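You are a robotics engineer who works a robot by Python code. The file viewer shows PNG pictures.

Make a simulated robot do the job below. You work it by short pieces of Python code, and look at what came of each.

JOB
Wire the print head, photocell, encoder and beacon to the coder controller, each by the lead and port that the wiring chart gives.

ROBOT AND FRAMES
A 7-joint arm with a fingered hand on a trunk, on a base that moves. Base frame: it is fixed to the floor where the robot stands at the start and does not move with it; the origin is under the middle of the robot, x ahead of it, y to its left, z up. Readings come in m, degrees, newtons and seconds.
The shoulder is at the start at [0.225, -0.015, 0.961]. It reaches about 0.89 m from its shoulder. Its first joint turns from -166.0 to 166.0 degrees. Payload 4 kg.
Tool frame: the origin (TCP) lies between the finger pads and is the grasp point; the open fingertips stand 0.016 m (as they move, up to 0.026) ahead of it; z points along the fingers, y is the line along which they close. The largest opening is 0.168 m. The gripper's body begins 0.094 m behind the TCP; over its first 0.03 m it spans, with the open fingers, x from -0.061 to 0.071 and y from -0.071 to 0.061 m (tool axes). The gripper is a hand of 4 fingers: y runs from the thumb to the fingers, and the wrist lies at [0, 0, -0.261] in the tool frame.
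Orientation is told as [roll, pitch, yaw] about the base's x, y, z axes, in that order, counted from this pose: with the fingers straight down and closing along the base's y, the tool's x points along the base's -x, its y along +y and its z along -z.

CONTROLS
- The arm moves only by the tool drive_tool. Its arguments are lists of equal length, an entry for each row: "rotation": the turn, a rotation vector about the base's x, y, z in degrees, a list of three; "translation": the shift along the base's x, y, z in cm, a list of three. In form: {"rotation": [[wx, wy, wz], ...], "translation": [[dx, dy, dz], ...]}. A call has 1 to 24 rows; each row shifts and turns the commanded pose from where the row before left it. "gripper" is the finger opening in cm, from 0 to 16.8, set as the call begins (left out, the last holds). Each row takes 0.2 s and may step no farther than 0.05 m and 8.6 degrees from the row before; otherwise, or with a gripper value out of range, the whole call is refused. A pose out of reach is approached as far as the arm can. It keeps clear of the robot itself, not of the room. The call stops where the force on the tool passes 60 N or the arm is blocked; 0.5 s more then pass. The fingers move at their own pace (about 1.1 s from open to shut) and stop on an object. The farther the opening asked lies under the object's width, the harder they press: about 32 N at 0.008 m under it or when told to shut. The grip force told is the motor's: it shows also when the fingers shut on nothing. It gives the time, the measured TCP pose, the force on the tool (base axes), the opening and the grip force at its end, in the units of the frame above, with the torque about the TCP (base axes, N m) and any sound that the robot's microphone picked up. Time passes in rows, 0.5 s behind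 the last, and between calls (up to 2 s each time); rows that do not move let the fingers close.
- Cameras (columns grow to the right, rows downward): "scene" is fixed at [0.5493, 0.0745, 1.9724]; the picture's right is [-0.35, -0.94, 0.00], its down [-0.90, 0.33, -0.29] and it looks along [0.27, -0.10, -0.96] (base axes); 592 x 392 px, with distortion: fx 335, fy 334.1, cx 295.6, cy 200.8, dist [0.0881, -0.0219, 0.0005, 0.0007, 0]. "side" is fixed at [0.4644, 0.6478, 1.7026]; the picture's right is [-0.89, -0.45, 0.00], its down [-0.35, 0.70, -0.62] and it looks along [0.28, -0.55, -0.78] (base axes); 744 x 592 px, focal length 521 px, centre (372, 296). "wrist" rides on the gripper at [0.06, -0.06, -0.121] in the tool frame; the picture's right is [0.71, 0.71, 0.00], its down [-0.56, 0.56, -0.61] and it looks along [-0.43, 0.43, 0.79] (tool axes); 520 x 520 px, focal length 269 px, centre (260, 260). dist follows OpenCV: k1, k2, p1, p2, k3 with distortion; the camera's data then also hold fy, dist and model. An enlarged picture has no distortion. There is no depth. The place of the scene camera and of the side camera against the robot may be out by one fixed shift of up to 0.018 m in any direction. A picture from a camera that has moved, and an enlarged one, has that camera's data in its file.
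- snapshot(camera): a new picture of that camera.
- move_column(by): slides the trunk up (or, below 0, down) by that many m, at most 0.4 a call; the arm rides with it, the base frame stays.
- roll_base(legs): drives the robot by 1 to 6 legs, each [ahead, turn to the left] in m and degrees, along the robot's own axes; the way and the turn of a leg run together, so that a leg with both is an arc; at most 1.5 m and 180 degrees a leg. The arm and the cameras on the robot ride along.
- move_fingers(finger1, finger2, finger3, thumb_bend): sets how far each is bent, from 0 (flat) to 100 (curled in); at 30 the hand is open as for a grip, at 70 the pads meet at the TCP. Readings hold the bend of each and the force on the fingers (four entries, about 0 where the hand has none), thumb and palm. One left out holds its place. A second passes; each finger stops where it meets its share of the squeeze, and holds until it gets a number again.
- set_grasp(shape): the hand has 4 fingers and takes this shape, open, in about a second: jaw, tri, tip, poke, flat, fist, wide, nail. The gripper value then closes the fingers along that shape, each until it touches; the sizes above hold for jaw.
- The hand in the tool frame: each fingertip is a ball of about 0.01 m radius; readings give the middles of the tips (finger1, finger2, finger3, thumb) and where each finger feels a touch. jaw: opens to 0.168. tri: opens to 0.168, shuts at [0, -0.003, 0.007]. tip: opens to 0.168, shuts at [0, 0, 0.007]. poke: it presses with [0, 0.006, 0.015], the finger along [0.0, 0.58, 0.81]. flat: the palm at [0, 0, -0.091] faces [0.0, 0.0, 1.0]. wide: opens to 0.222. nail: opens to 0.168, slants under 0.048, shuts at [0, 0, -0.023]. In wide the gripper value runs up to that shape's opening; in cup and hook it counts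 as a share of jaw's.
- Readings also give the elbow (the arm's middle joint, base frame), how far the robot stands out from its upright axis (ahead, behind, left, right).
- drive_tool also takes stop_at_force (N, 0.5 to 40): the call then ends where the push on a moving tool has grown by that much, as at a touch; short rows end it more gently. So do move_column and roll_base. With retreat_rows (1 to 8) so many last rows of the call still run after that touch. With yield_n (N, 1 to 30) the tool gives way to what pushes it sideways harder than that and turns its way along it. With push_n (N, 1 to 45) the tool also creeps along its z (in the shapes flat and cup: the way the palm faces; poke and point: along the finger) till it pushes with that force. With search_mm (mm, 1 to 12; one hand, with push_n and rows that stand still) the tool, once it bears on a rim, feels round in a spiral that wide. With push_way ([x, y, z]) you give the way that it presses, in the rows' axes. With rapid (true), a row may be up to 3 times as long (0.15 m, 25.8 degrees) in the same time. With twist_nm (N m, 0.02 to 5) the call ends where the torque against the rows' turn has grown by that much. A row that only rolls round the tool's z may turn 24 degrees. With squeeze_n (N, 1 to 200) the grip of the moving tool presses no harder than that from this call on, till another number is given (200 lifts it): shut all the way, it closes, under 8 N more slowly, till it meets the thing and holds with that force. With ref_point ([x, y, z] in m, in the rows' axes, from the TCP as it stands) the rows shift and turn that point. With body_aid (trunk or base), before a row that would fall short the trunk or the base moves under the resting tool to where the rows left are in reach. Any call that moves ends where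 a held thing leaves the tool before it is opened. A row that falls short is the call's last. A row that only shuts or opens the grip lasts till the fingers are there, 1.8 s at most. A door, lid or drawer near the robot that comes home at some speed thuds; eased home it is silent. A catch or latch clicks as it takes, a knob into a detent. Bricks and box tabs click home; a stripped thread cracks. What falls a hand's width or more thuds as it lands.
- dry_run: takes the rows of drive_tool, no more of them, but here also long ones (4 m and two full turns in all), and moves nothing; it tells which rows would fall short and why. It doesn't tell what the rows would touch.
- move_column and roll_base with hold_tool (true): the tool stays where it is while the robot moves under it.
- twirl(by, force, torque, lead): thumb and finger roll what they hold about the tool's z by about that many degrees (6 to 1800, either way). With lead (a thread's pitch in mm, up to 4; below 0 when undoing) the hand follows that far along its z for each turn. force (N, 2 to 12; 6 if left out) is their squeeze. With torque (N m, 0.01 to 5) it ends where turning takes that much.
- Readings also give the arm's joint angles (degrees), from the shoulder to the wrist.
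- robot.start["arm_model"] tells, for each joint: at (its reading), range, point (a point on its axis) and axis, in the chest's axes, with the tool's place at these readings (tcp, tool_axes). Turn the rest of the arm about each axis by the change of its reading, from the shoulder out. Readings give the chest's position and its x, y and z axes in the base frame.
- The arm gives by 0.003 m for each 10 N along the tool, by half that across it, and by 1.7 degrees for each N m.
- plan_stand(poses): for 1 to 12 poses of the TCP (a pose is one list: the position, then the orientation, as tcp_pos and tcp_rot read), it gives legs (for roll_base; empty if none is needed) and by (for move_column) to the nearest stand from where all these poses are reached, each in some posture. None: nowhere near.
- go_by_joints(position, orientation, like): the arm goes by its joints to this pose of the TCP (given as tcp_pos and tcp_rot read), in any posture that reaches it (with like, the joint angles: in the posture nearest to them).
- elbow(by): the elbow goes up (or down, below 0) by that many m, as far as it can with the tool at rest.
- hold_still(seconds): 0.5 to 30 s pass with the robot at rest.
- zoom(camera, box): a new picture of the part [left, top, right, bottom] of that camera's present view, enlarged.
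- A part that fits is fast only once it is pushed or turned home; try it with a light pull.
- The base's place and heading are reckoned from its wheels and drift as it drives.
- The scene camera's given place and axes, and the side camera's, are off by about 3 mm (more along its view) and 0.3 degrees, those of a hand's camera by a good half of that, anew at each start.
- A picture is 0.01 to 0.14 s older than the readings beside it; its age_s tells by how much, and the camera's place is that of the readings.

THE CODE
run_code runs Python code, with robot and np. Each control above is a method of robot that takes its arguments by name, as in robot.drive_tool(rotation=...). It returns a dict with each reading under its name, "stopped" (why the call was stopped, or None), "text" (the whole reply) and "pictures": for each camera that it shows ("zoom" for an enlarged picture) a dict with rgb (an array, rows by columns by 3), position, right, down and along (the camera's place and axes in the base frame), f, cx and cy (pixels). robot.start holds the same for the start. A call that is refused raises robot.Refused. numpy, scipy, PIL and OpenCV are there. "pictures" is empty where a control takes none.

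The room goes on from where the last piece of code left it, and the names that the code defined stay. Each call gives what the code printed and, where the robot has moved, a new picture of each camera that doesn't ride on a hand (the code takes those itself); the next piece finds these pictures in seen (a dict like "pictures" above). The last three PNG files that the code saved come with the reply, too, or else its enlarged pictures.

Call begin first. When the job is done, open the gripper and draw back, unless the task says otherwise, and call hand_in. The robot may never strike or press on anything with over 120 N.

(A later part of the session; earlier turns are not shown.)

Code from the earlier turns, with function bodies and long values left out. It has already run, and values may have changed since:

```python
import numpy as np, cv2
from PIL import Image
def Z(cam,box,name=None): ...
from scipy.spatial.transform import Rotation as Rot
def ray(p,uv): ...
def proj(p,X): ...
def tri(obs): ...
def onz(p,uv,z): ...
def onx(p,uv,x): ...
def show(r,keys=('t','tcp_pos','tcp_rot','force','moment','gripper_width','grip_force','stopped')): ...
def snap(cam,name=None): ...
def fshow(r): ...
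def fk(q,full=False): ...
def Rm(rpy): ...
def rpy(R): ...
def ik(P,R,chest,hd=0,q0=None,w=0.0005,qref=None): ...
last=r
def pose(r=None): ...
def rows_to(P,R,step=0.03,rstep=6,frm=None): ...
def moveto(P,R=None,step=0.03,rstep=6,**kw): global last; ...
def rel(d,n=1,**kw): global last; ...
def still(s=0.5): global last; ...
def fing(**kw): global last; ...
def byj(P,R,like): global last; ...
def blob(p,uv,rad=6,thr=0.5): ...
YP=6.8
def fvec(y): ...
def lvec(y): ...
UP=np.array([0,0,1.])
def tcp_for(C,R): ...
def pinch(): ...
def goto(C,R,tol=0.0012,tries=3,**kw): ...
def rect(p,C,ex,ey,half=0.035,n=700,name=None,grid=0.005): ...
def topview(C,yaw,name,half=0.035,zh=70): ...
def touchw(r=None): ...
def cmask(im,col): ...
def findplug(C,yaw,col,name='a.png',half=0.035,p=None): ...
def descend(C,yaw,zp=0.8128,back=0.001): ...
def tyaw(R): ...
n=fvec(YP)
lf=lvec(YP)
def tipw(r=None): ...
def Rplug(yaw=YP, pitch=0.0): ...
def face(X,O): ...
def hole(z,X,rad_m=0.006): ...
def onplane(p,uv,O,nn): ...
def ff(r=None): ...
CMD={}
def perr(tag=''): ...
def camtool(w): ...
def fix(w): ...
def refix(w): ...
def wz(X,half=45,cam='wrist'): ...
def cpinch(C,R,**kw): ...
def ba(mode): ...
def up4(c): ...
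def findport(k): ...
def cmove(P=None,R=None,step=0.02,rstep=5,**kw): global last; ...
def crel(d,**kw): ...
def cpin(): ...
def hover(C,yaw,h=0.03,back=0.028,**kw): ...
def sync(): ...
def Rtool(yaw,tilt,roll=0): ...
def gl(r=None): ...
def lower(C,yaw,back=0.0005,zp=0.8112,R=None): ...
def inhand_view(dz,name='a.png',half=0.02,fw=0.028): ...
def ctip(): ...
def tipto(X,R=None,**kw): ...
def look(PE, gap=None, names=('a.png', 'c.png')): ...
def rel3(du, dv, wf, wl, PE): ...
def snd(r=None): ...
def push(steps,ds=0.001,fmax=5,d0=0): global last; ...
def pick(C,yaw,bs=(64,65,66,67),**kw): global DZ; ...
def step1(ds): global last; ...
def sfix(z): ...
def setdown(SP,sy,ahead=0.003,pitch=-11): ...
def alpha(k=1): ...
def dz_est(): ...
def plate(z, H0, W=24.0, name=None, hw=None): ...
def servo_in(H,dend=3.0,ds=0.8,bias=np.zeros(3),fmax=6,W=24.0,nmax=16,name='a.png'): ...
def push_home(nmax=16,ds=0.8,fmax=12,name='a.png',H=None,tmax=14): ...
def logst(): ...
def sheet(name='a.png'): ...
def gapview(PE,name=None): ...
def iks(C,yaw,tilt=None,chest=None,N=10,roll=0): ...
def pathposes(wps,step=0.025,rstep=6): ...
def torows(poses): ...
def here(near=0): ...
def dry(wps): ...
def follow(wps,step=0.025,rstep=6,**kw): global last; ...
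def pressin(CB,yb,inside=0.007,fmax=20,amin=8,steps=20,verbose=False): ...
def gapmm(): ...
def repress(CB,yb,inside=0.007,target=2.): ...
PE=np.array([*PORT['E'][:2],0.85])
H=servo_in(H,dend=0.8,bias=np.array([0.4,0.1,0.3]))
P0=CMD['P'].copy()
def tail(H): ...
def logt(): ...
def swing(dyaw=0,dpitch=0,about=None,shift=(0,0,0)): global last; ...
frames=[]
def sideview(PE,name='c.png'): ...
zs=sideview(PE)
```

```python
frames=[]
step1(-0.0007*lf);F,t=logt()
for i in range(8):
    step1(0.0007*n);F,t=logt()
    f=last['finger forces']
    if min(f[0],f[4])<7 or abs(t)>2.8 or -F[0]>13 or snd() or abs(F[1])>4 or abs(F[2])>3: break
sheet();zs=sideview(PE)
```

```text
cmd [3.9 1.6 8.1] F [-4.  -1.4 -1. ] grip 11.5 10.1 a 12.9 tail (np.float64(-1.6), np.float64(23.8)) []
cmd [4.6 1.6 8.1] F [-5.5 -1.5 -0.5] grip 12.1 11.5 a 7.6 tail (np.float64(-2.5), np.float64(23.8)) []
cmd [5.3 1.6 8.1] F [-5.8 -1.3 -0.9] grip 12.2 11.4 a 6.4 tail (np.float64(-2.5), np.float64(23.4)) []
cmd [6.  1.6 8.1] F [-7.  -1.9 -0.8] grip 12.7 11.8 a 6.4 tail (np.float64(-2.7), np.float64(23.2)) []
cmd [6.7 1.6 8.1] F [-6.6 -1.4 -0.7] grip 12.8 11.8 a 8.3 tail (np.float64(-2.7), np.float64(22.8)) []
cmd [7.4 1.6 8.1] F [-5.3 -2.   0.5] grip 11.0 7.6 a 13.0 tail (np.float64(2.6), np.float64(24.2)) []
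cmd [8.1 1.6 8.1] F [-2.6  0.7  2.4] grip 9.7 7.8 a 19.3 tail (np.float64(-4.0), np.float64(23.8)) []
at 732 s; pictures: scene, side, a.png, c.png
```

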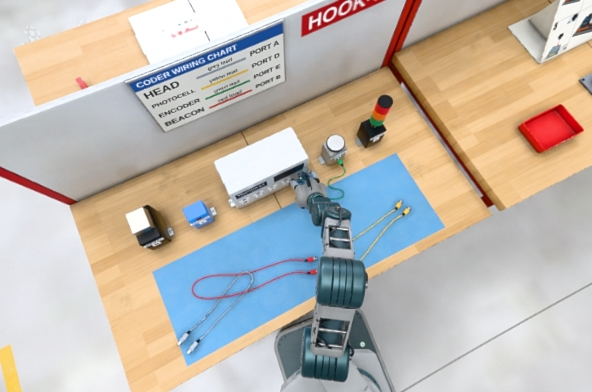

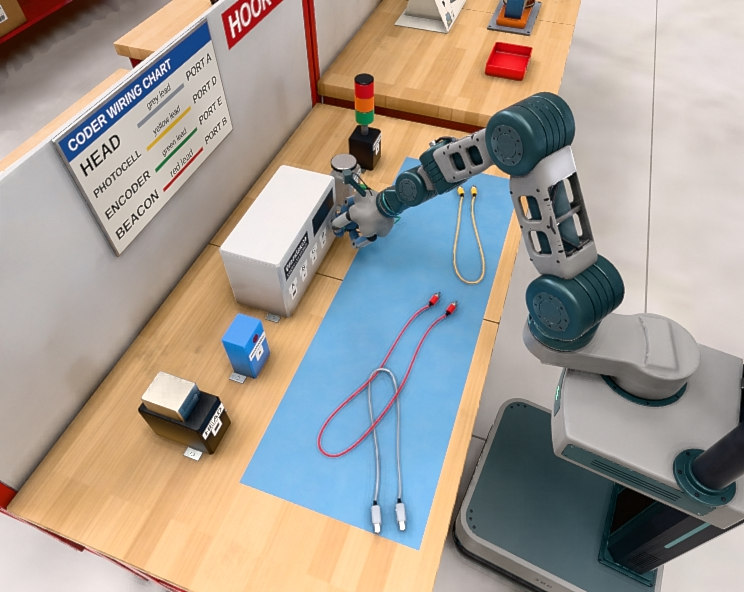

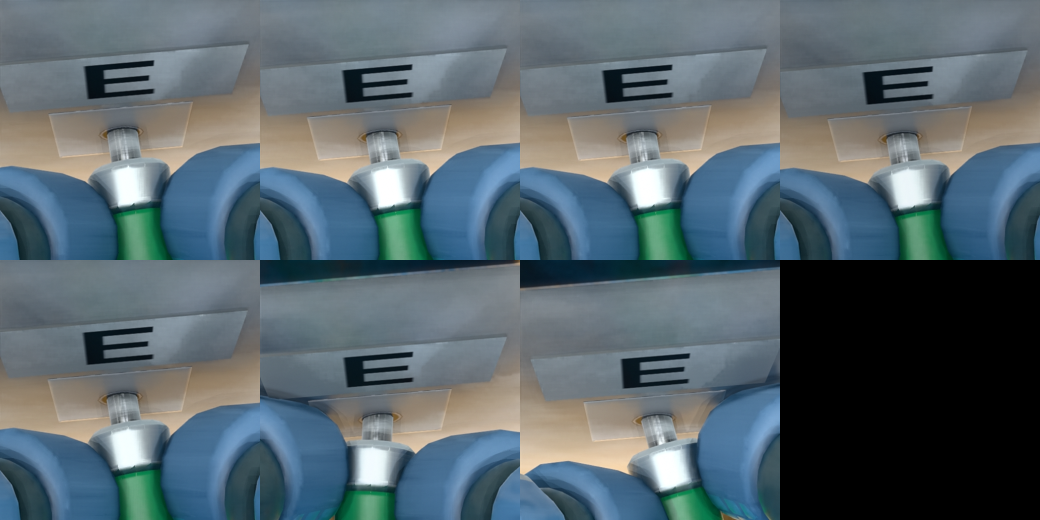

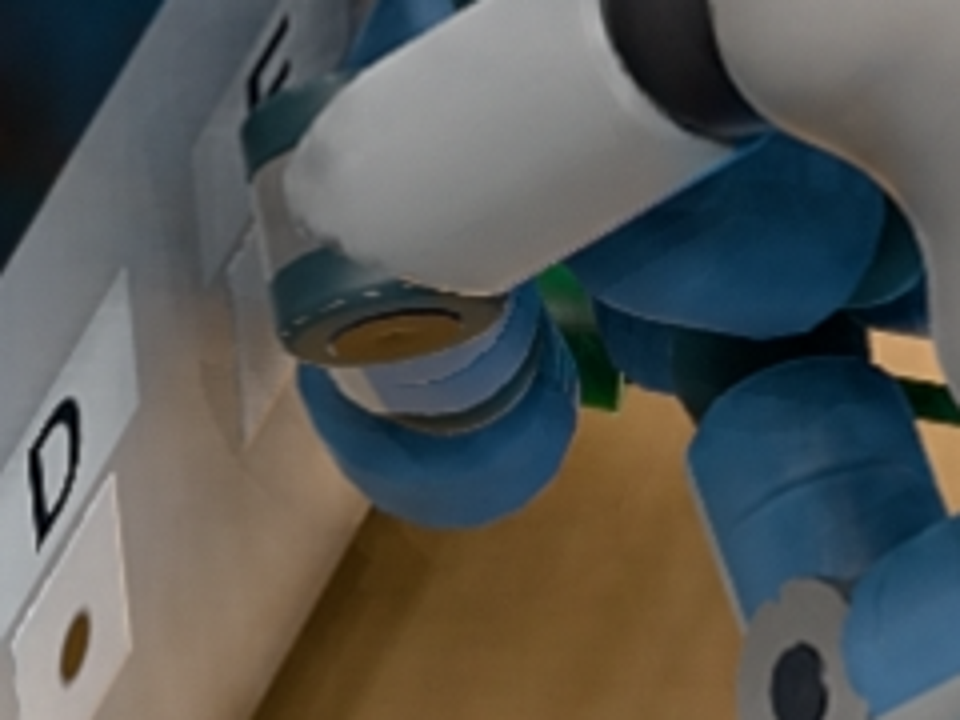

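```python
fing(finger1=62,thumb_bend=62);gl()
G=H-0.030*n;G[2]=0.8535
cpinch(G,Rtool(YP,45),step=0.004,rstep=4);perr()
z=wz(H-0.02*n,60)
rect(z,np.array([*(H-0.025*n)[:2],0.8445]),-lf,n,half=0.03,name='b.png')
zs=sideview(PE)
```

```text
bend [63.0, 62.0] f1 [25.2  5.5] th [-22.5   3.7] F [0.6, 0.0, 0.1, 0.0, 0.0, 0.0] zw 0.8542 0.8537 | t0 [ 0.1  8.1 -2.5] W [-0.7 -0.3  0.8]
 err [ 0.  0. -0.] rot [ 0.1 -0.1 -0.1]
at 734 s; pictures: scene, side, b.png, c.png
```

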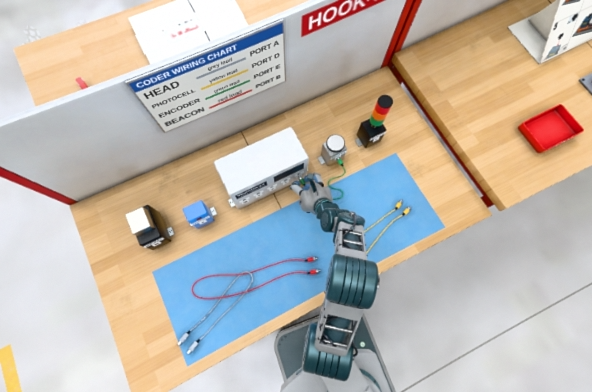

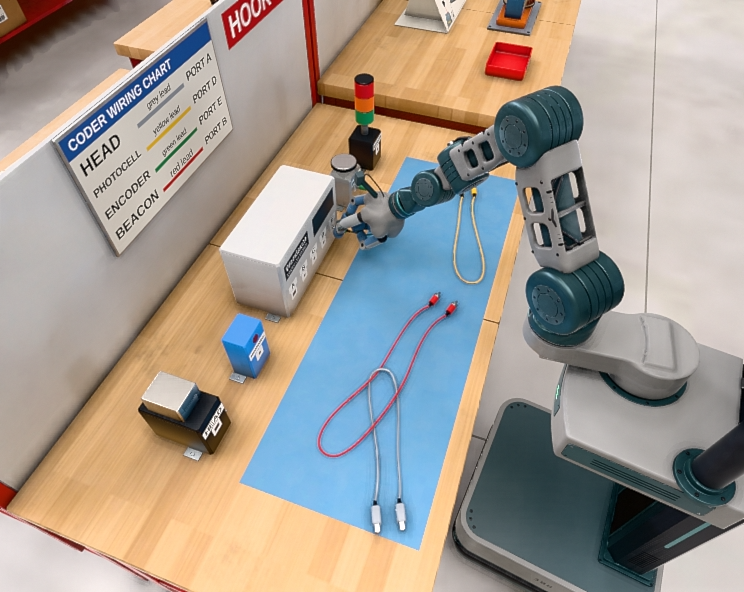

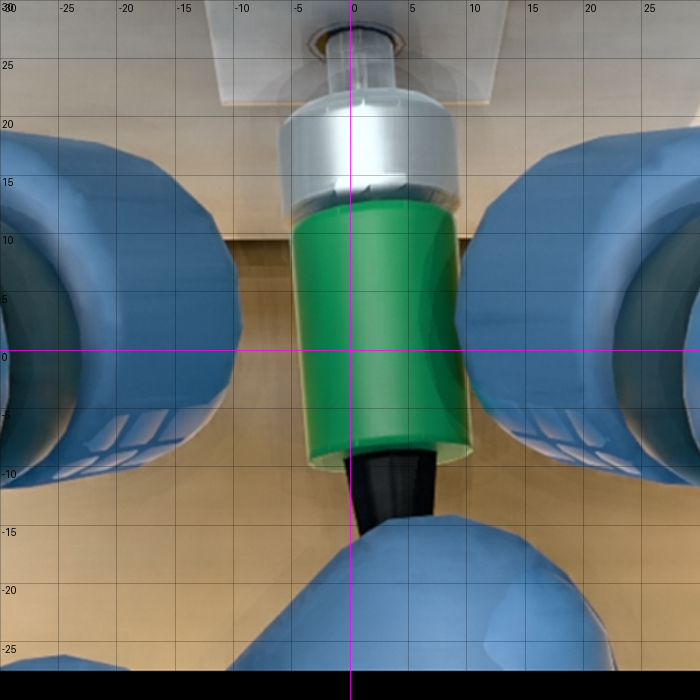

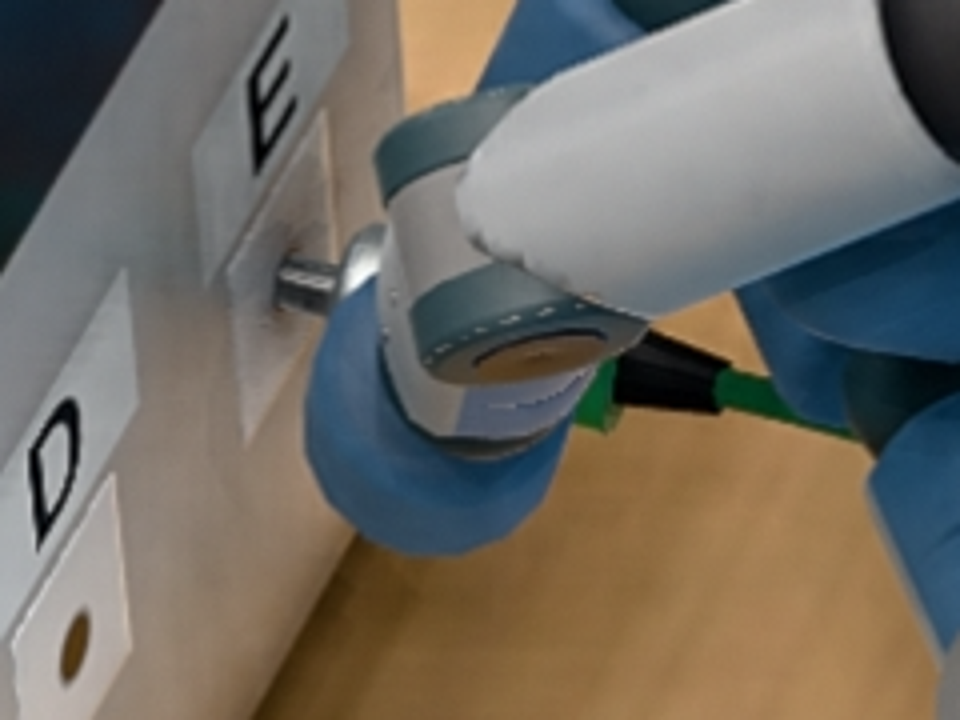

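```python
crel(-0.0028*lf,step=0.002)
G=H-0.045*n-0.0036*lf;G[2]=0.8535;cpinch(G,CMD['R'],step=0.004)
G[2]=0.8488;cpinch(G,CMD['R'],step=0.002)
fing(finger1=65,thumb_bend=65);gl()
fing(finger1=66,thumb_bend=66);gl();perr()
z=wz(H-0.025*n,60)
rect(z,np.array([*(H-0.025*n)[:2],0.8485]),-lf,n,half=0.03,name='b.png')
zs=sideview(PE)
```

```text
bend [65.0, 65.0] f1 [20.6  7.2] th [-20.1   4.8] F [0.0, 0.0, 0.0, 0.0, 0.0, 0.0] zw 0.8479 0.8497 W [-1.1  0.5  0. ]
bend [66.0, 66.0] f1 [17.9  6.8] th [-18.8   6.8] F [0.0, 0.0, 0.0, 0.0, 0.0, 0.0] zw 0.8472 0.8477 W [ 0.4 -0.7  0.8]
 err [ 0.7 -0.6 -0.7] rot [ 0.1 -0.1 -0.2]
at 739 s; pictures: scene, side, b.png, c.png
```

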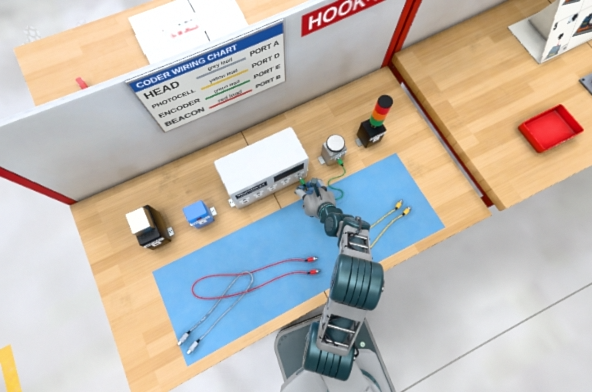

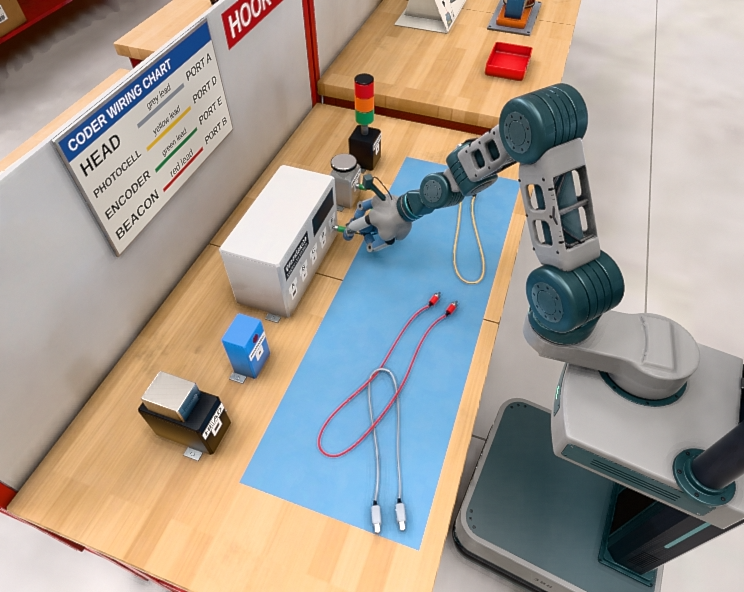

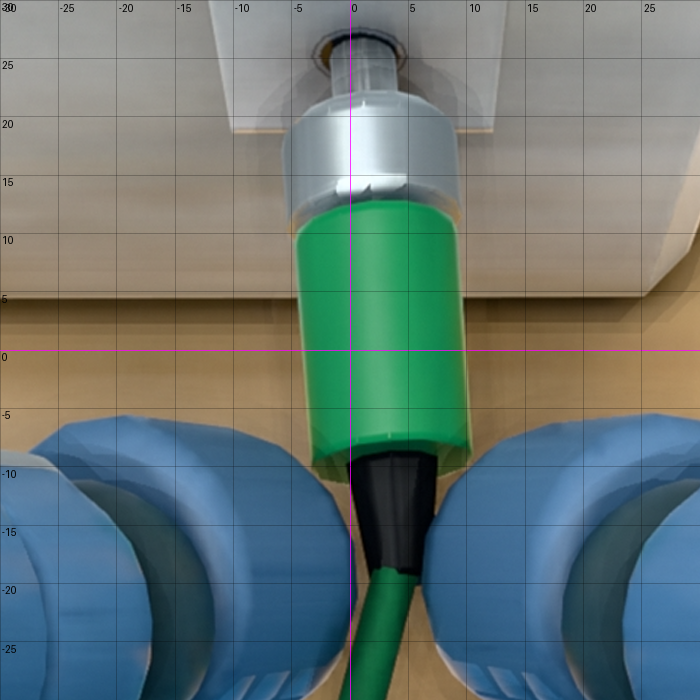

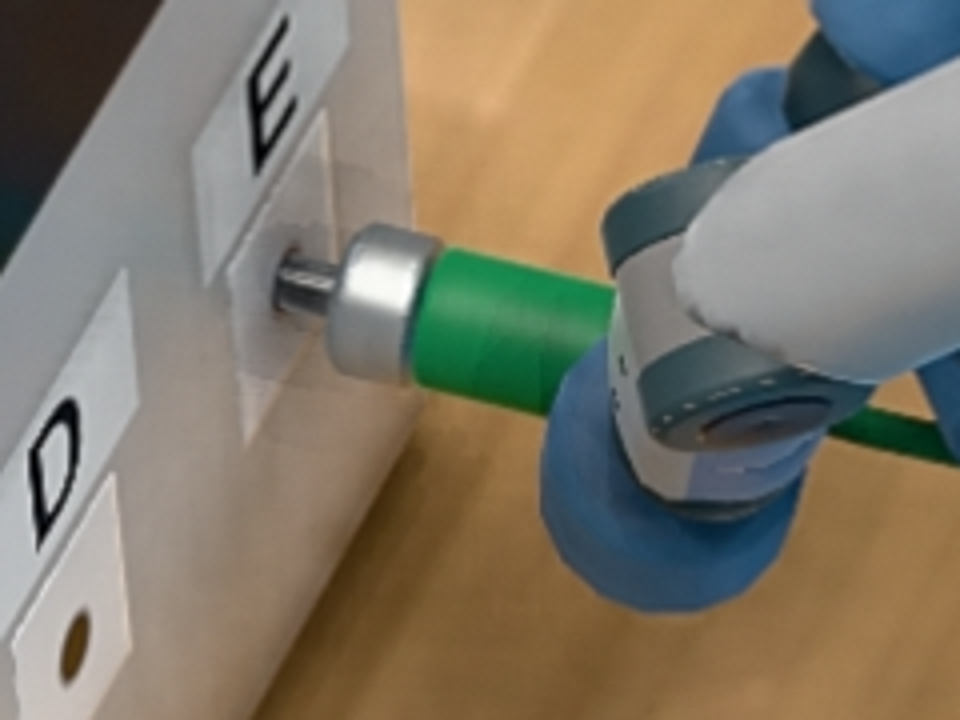

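```python
def logp():
    F=ff();f=last['finger forces'];print('cmd',face(CMD['P'],P0),'meas',face(pose()[0],P0),'F',F,'grip',f[0],f[4],last['bend'][0::3],'a',alpha(),snd())
    frames.append(cv2.resize(Z('wrist',[185,95,335,245])['rgb'],(260,260)));return F
P0=CMD['P'].copy();frames=[]
for i in range(5):
    step1(0.0008*n+0.0005*lf+0.0003*UP);F=logp()
    if -F[0]>4: break
for i in range(7):
    step1(0.0008*n);F=logp()
    if -F[0]>12 or snd() or abs(F[1])>4 or abs(F[2])>3: break
sheet();zs=sideview(PE)
```

```text
cmd [0.8 0.5 0.3] meas [ 1.5 -1.   0.3] F [ 0.3  0.2 -0. ] grip 0.0 0.0 [66.0, 66.0] a None []
cmd [1.6 1.  0.6] meas [3.2 0.3 0.2] F [-0.4 -0.2  0.2] grip 0.1 0.1 [66.0, 66.0] a None []
cmd [2.4 1.5 0.9] meas [ 2.3  1.1 -0. ] F [-0.1  0.1 -0. ] grip 0.2 0.0 [66.0, 66.0] a None []
cmd [3.2 2.  1.2] meas [3.3 2.5 0.1] F [ 0.2 -0.1  0.1] grip 0.1 0.0 [66.0, 66.0] a None []
cmd [4.  2.5 1.5] meas [4.9 2.3 1.6] F [-0.1 -0.3  0.1] grip 0.2 0.1 [66.0, 66.0] a None []
cmd [4.8 2.5 1.5] meas [4.9 2.2 1.7] F [-0.  -0.   0.1] grip 0.3 0.0 [66.0, 66.0] a None []
cmd [5.6 2.5 1.5] meas [ 6.6  2.5 -0. ] F [-0.7 -0.4 -0.2] grip 0.3 0.1 [66.0, 66.0] a None []
cmd [6.4 2.5 1.5] meas [6.7 2.  0.4] F [-1.4  0.1  0.3] grip 0.3 0.7 [65.0, 66.0] a None []
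cmd [7.2 2.5 1.5] meas [7.1 3.8 1.6] F [-0.9  0.1  0.3] grip 0.0 0.4 [66.0, 66.0] a None []
cmd [8.  2.5 1.5] meas [7.5 3.5 1.7] F [-1.   0.1  0.2] grip 0.7 2.6 [66.0, 67.0] a 27.8 []
cmd [8.8 2.5 1.5] meas [7.2 4.3 3.3] F [-1.5 -0.2  1. ] grip 0.1 1.3 [65.0, 67.0] a None []
cmd [9.6 2.5 1.5] meas [11.   3.2  1.3] F [0.2 0.  1. ] grip 1.9 3.2 [66.0, 66.0] a 30.7 []
at 752 s; pictures: scene, side, a.png, c.png
```

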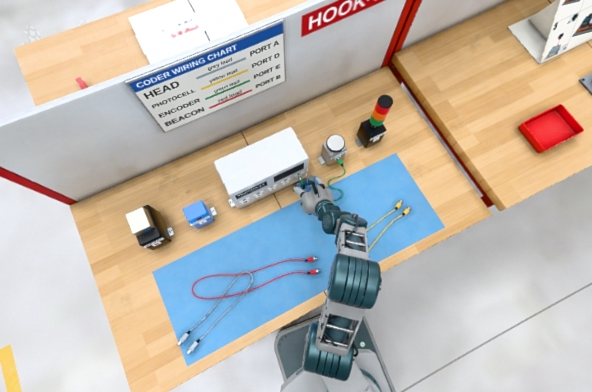

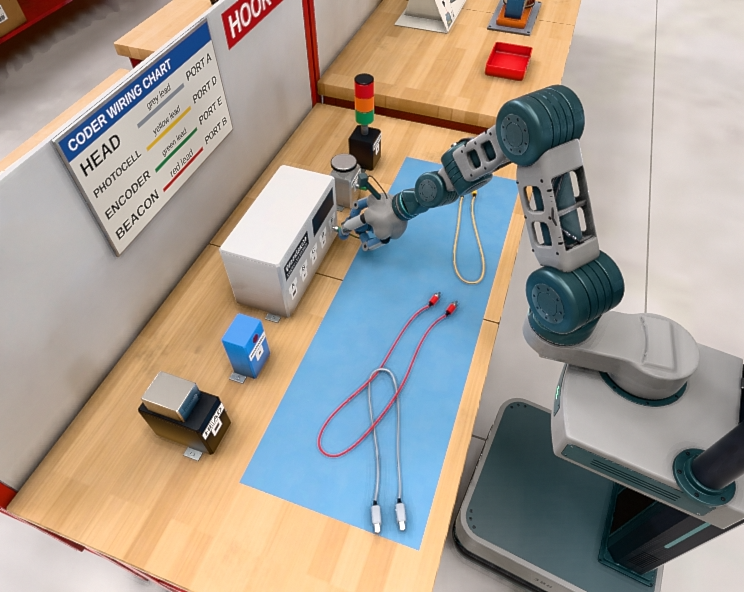

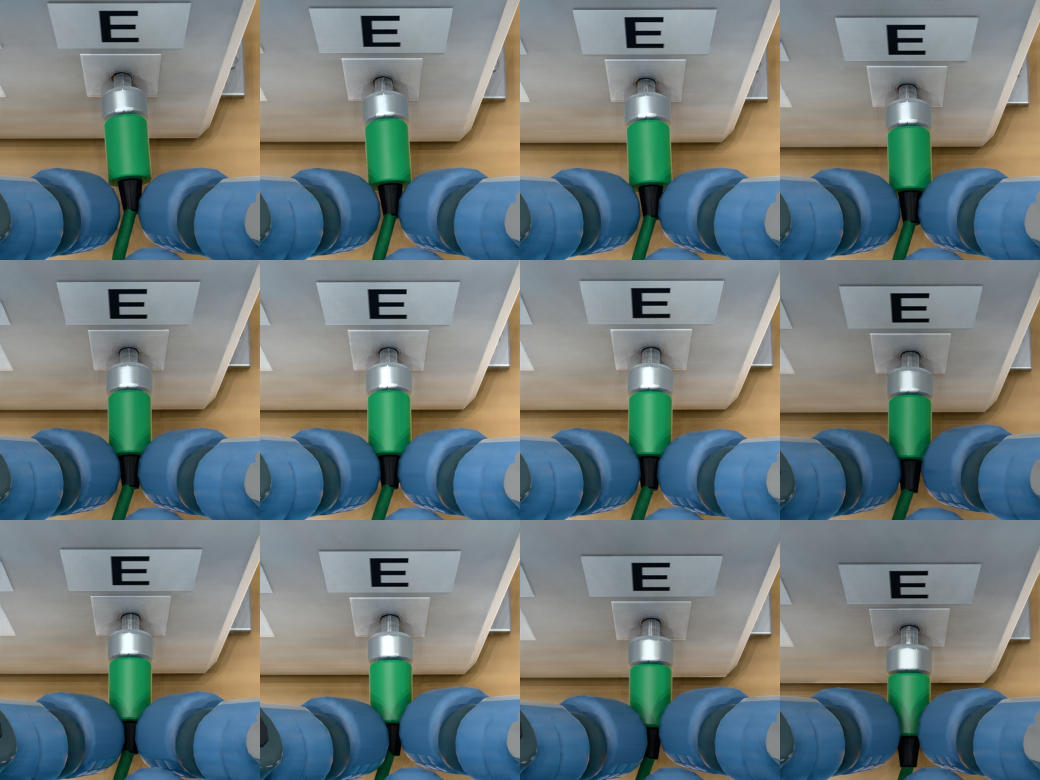

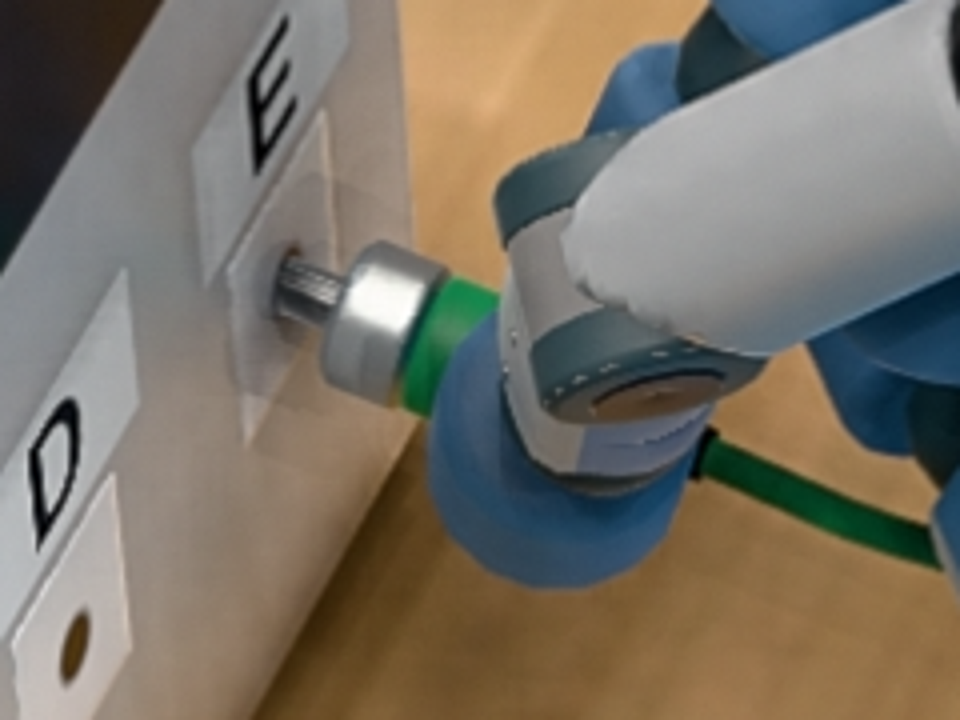

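```python
print(last['joint angles'],last['chest position'],last['trunk travel left (down, up)'])
fing(finger1=62,thumb_bend=62);gl()
crel([0,0,0.012],step=0.003);crel(-0.03*n+0.02*UP,step=0.008)
zs=sideview(PE);snap('wrist','b.png')
C=H-0.035*n
for dz in (0.06,0,-0.1,-0.2,-0.3):
    ch=np.array(last['chest position'])+[0,0,dz]
    for t in (45,60,75): print(dz,t,iks(C,YP,t,chest=ch,N=4))
```

```text
[-11.1, 43.7, 29.3, 121.1, -27.1, -7.3, 101.2] [0.1875, -0.0004, 1.0425] [-0.527, 0.063]
bend [62.0, 62.0] f1 [27.7  5.4] th [-26.8   7. ] F [0.0, 0.1, 0.0, 0.1, 0.1, 0.1] zw 0.8566 0.8545 W [-0.4  0.6  0.2]
0.06 45 [array([-20.,  56.,  43., 114., -29., -12.,  95.])]
0.06 60 [array([-15.,  59.,  55., 119., -50., -29.,  74.])]
0.06 75 [array([-29.,  81.,  74., 102., -70., -29.,  59.]), array([  24.,  -29.,   76.,  119.,   81.,  -92., -145.])]
0 45 [array([-26.,  64.,  34., 112., -30.,  -2., 100.])]
0 60 [array([-29.,  74.,  44., 115., -46., -19.,  83.])]
0 75 [array([-33.,  84.,  62., 108., -67., -27.,  65.])]
-0.1 45 [array([-25.,  62.,  19., 110., -30.,  13., 108.])]
-0.1 60 [array([-31.,  77.,  27., 115., -44.,  -7.,  96.])]
-0.1 75 [array([-30.,  81.,  40., 119., -62., -22.,  76.])]
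-0.2 45 [array([-18.,  54.,   8., 104., -33.,  28., 119.])]
-0.2 60 [array([-25.,  70.,  11., 113., -43.,   6., 109.])]
-0.2 75 [array([-32.,  83.,  22., 117., -57., -13.,  94.])]
-0.3 45 [array([ -1.,  31.,   1.,  92., -36.,  43., 133.])]
-0.3 60 [array([ -9.,  50.,  -3., 108., -42.,  19., 123.])]
-0.3 75 [array([-20.,  68.,   4., 116., -53.,  -3., 111.])]
at 756 s; pictures: scene, side, c.png, b.png
```

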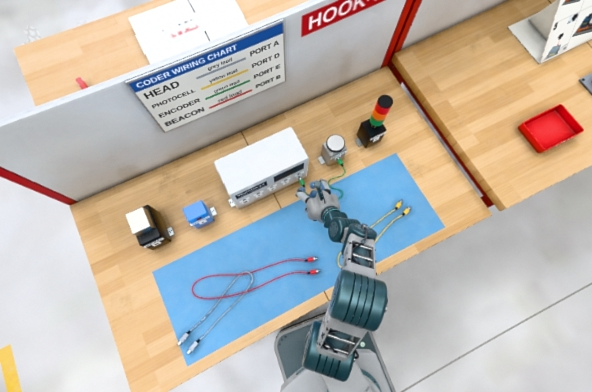

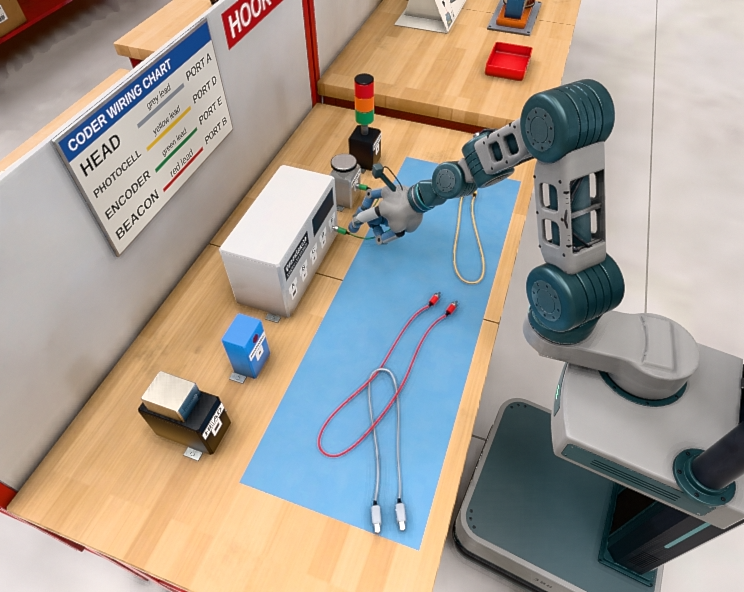

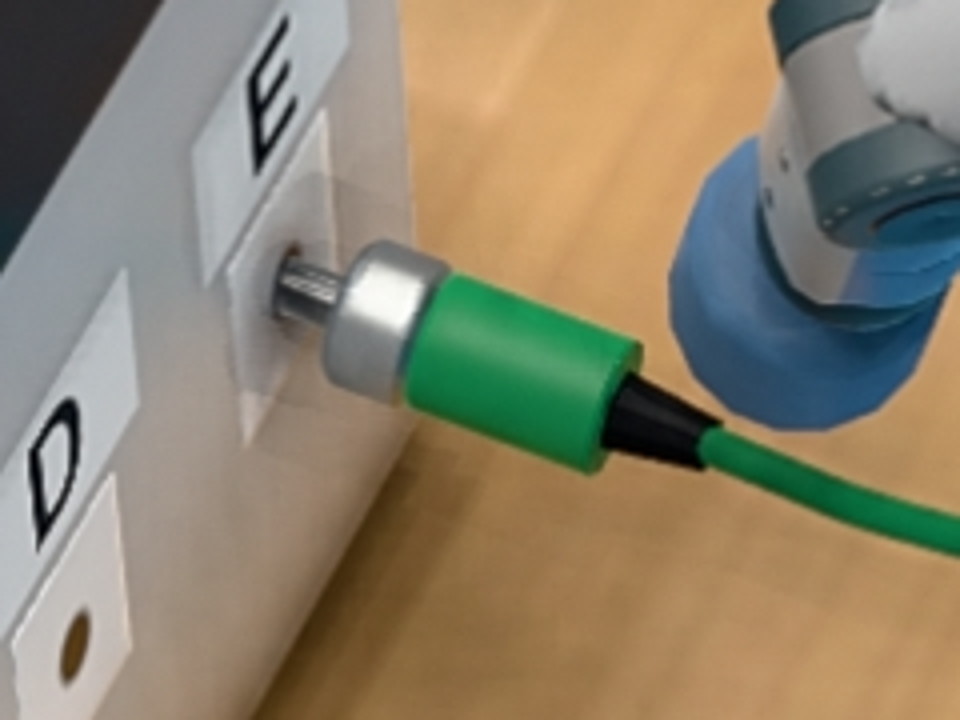

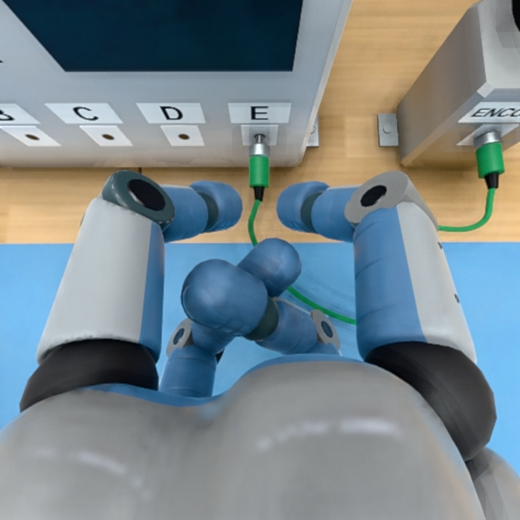

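```python
RC=np.array([0,0,0.007])
def cring(C,R,**kw): return cmove(np.array(C)-R@RC,R,**kw)
def ringpos(): return CMD['P']+CMD['R']@RC
h=here();follow([h,(H-0.085*n+0.06*UP,YP,55)],step=0.015,rstep=4)
fing(finger3=62);fing(finger2=62);print(last['bend'],np.round(np.array(last['fingertips'])*1000,1))
fing(finger1=68,finger2=68,finger3=68,thumb_bend=68);print(last['bend'],np.round(np.array(last['fingertips'])*1000,1),last['finger forces']);snap('wrist','a.png')
fing(finger1=70,finger2=70,finger3=70,thumb_bend=70);print(last['bend'],np.round(np.array(last['fingertips'])*1000,1),last['finger forces'])
Z('wrist',[185,150,335,300],'b.png')
fing(finger1=62,finger2=62,finger3=62,thumb_bend=62);print(last['bend'])
```

```text
[-6.7, 51.6, 17.4, 138.4, -41.4, -13.1, 87.5]
[62.0, 75.0, 62.0, 62.0] [[ 25.5  -0.5   5.7]
 [  0.8   6.1  -8.6]
 [-26.5  -0.3   5.5]
 [  0.1 -26.4   7. ]]
[68.0, 71.0, 67.0, 68.0] [[ 14.7   0.5   7.6]
 [ -0.3   9.8   4.5]
 [-15.1   0.2   7.3]
 [  0.4 -13.5   6.5]] [0.1, 0.0, 0.0, 0.0, 0.1, 0.0]
[68.0, 69.0, 68.0, 70.0] [[ 11.9  -0.8   7.4]
 [  0.1  11.5   7.2]
 [-11.9   1.    8.1]
 [ -0.1 -11.1   7.4]] [0.1, 0.0, 0.1, 0.0, 0.0, 0.0]
[62.0, 62.0, 62.0, 62.0]
at 763 s; pictures: scene, side, a.png, b.png
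```

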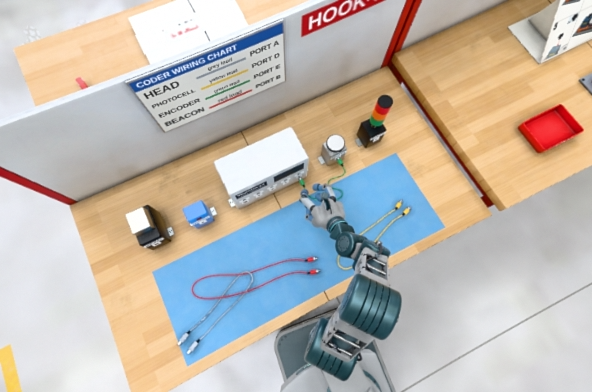

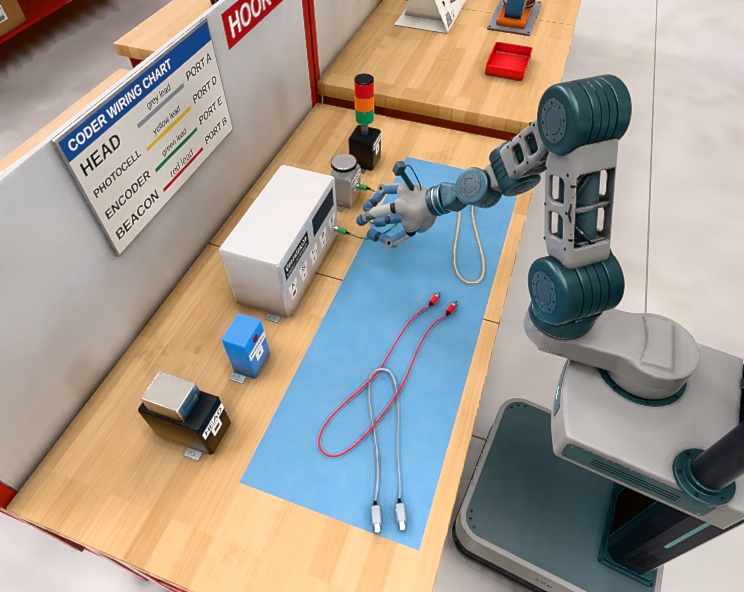

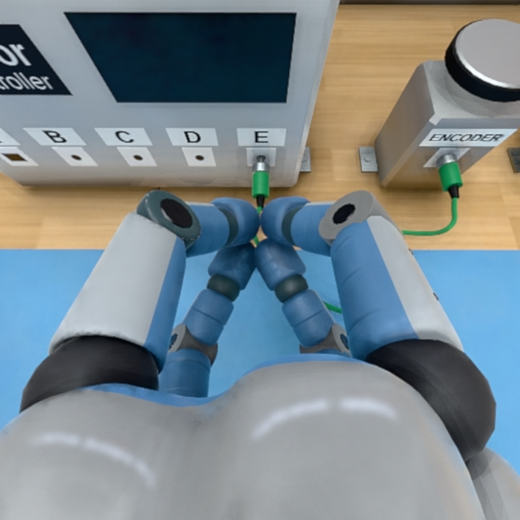

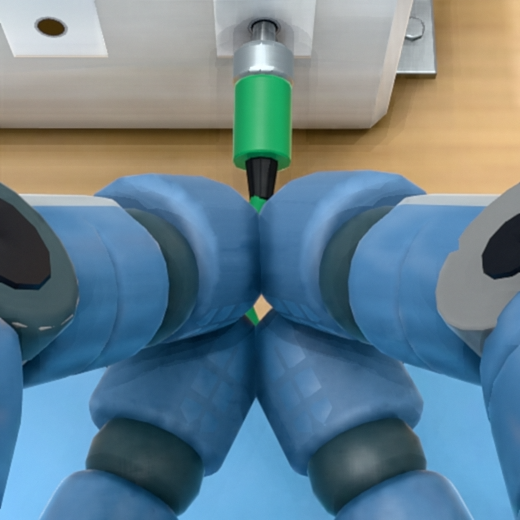

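```python
B=H-0.046*n;B[2]=0.8425
R=Rtool(YP,66)
cring(B-0.015*n+0.04*UP,R,step=0.012,rstep=4);cring(B+0.018*UP,R,step=0.008);perr();print(last['joint angles'],last['elbow'])
z=wz(B+0.015*n,70);rect(z,B+0.015*n+0.003*UP,-lf,n,half=0.035,name='b.png');zs=sideview(PE)
```

```text
err [ 1.2  0.5 -0.4] rot [-0.1  0.4  0. ]
[-5.8, 49.0, 41.3, 131.1, -55.3, -31.6, 71.5] [0.5572, -0.121, 1.2156]
at 765 s; pictures: scene, side, b.png, c.png
```

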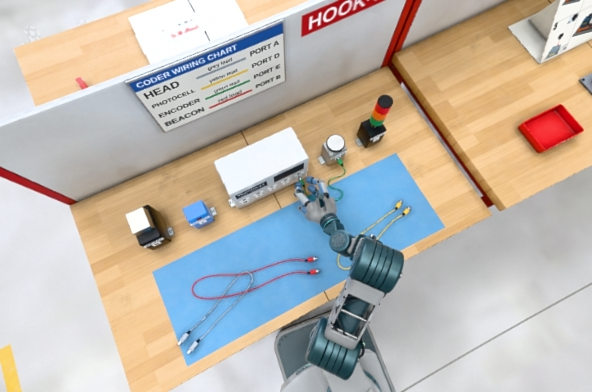

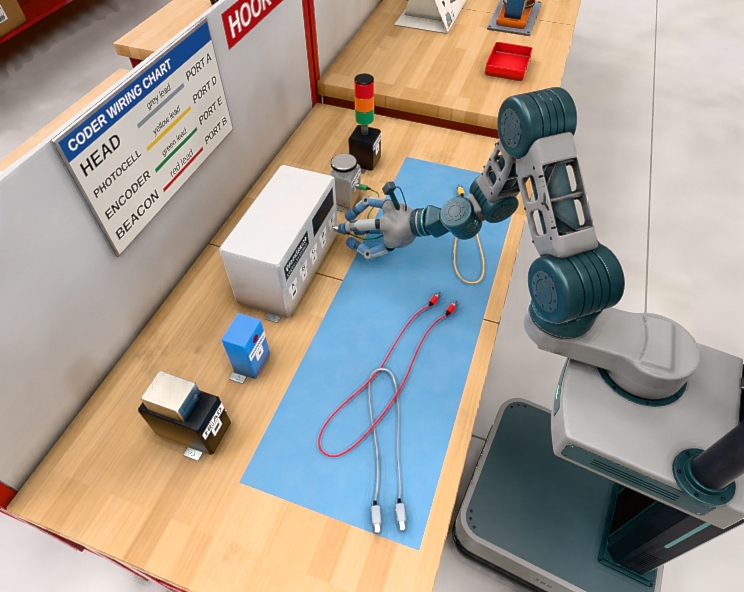

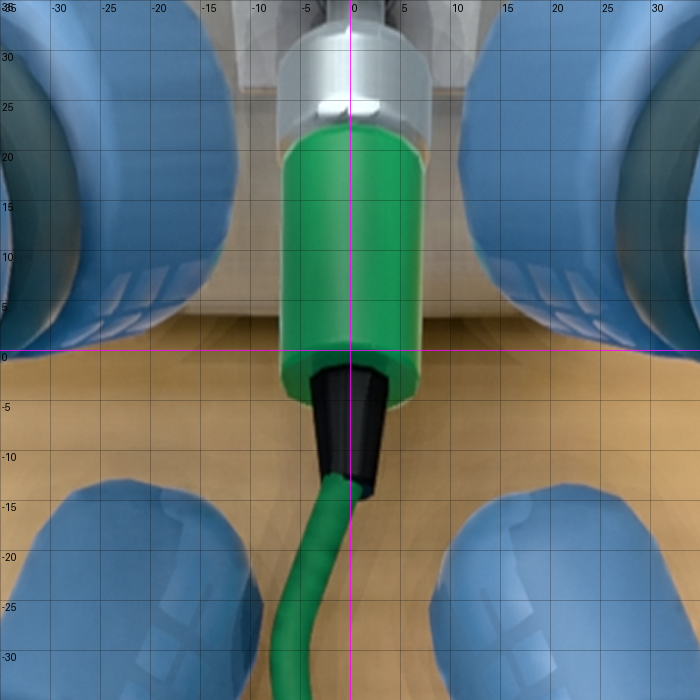

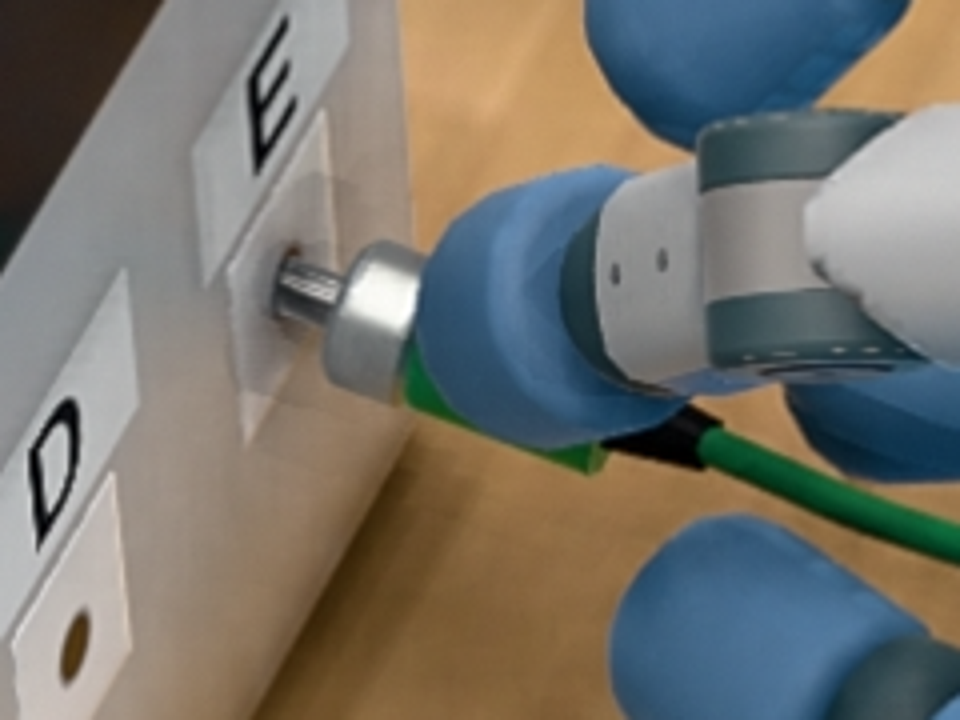

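```python
def ring(b,bu=None):
    bu=b if bu is None else bu
    fing(finger1=bu,finger2=b,finger3=b,thumb_bend=bu);print(last['bend'],last['finger forces'],ff())
B=H-0.045*n;B[2]=0.8432
cring(B,Rtool(YP,69),step=0.003,rstep=2);print(ff())
ring(66);ring(67.5,66.5)
B[2]=0.8495;cring(B,Rtool(YP,79),step=0.002,rstep=2);perr();print(ff(),last['finger forces'],last['joint angles'])
ring(68)
Z('wrist',[185,120,335,270],'b.png');zs=sideview(PE)
```

```text
[0.4 0.2 0.4]
[66.0, 66.0, 66.0, 66.0] [0.0, 0.1, 0.1, 0.1, 0.1, 0.0] [-0.2 -0.1  0. ]
[66.0, 67.0, 67.0, 66.0] [0.1, 0.0, 0.1, 0.0, 0.0, 0.0] [ 0.1 -0.1  0.3]
 err [-1.8 -0.4 -1.6] rot [-0.  -0.1 -0.1]
[-0.5  0.3 -0.1] [0.0, 0.0, 0.1, 0.0, 0.1, 0.1] [-9.7, 60.7, 65.2, 123.0, -82.2, -33.0, 42.2]
[68.0, 68.0, 68.0, 68.0] [0.0, 0.1, 0.0, 0.1, 0.0, 0.1] [-0.   0.  -0.1]
at 771 s; pictures: scene, side, b.png, c.png
```

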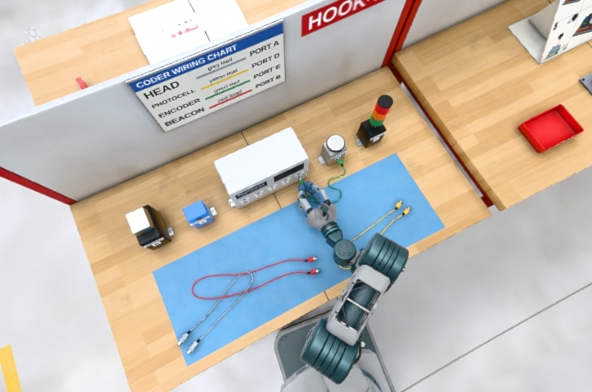

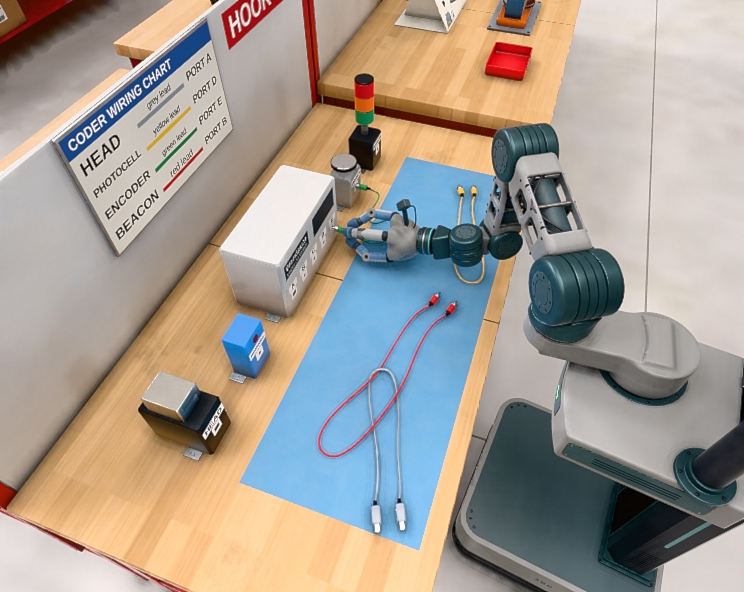

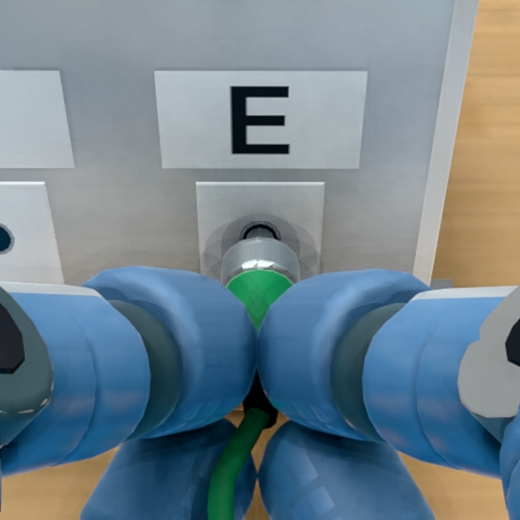

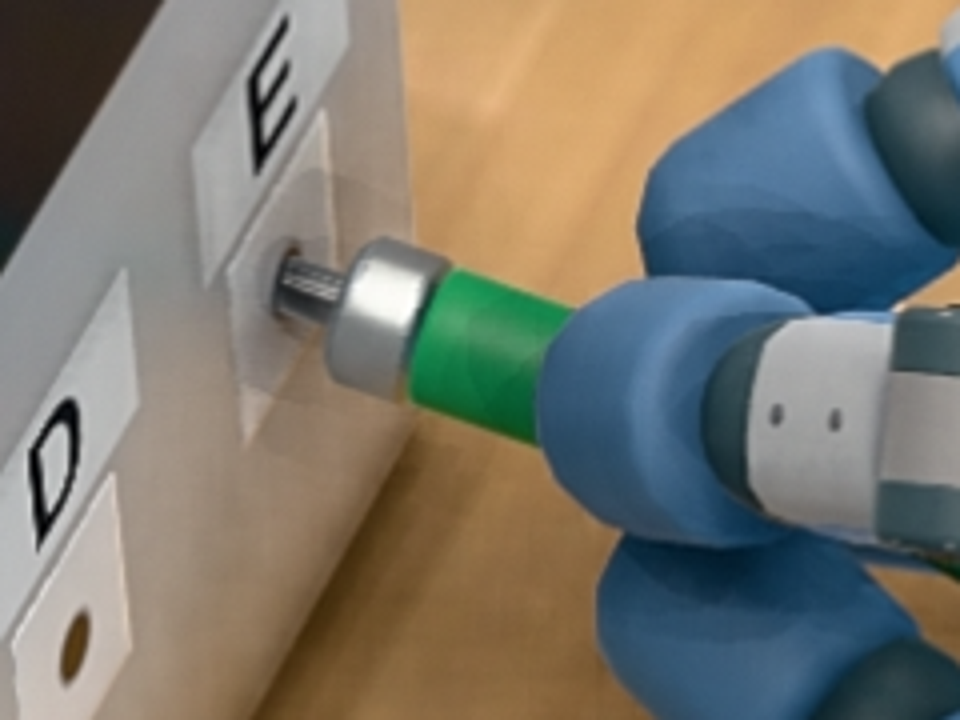

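```python
def logr():
    F=ff();f=last['finger forces'];print('ring',face(ringpos(),H),'F',F,'fing',f[:3],f[4],last['bend'],snd())
    zs=wz(PE,49,'side');a=proj(sfix(zs),PE);x0,y0=int(a[0])-30,int(a[1])-45
    frames.append(cv2.resize(zs['rgb'][y0:y0+120,x0:x0+120],(260,260),interpolation=cv2.INTER_CUBIC));return F
frames=[]
step1(0.002*n+0.001*UP);F=logr()
ring(70)
for i in range(10):
    step1(0.001*n);F=logr()
    if -F[0]>9 or snd() or abs(F[1])>4 or abs(F[2])>4: break
sheet();Z('wrist',[185,120,335,270],'b.png')
```

```text
ring [-43.  -0.   0.] F [-0.3 -0.2  0. ] fing [0.0, 0.2, 0.1] 0.0 [68.0, 68.0, 68.0, 68.0] []
[69.0, 69.0, 69.0, 70.0] [1.7, 5.4, 4.4, 0.0, 2.2, 0.0] [-2.1 -0.3 -0. ]
ring [-42.   0.   0.] F [-2.5 -0.   0.1] fing [0.6, 3.0, 1.8] 1.8 [69.0, 69.0, 69.0, 70.0] []
ring [-41.   0.   0.] F [-3.1 -0.   0. ] fing [2.8, 1.4, 2.6] 2.0 [69.0, 68.0, 69.0, 71.0] []
ring [-40.   0.   0.] F [-5.4 -0.1 -0.1] fing [2.1, 2.0, 1.0] 3.1 [69.0, 68.0, 69.0, 70.0] []
ring [-39.   0.   0.] F [-5.2 -0.2 -0.5] fing [3.8, 6.4, 3.4] 1.8 [70.0, 69.0, 69.0, 70.0] []
ring [-38.   0.   0.] F [-7.3  0.   0.6] fing [6.0, 5.9, 2.7] 0.1 [70.0, 68.0, 69.0, 68.0] []
ring [-37.   0.   0.] F [-7.9  0.1  1. ] fing [2.8, 3.6, 4.8] 5.1 [69.0, 68.0, 69.0, 70.0] []
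ring [-36.   0.   0.] F [-7.5 -0.4  0.2] fing [2.2, 1.4, 2.6] 4.6 [70.0, 68.0, 69.0, 70.0] []
ring [-35.   0.   0.] F [-9.2 -0.1  1.1] fing [4.5, 7.0, 5.3] 4.7 [70.0, 68.0, 69.0, 69.0] []
at 782 s; pictures: scene, side, a.png, b.png
```

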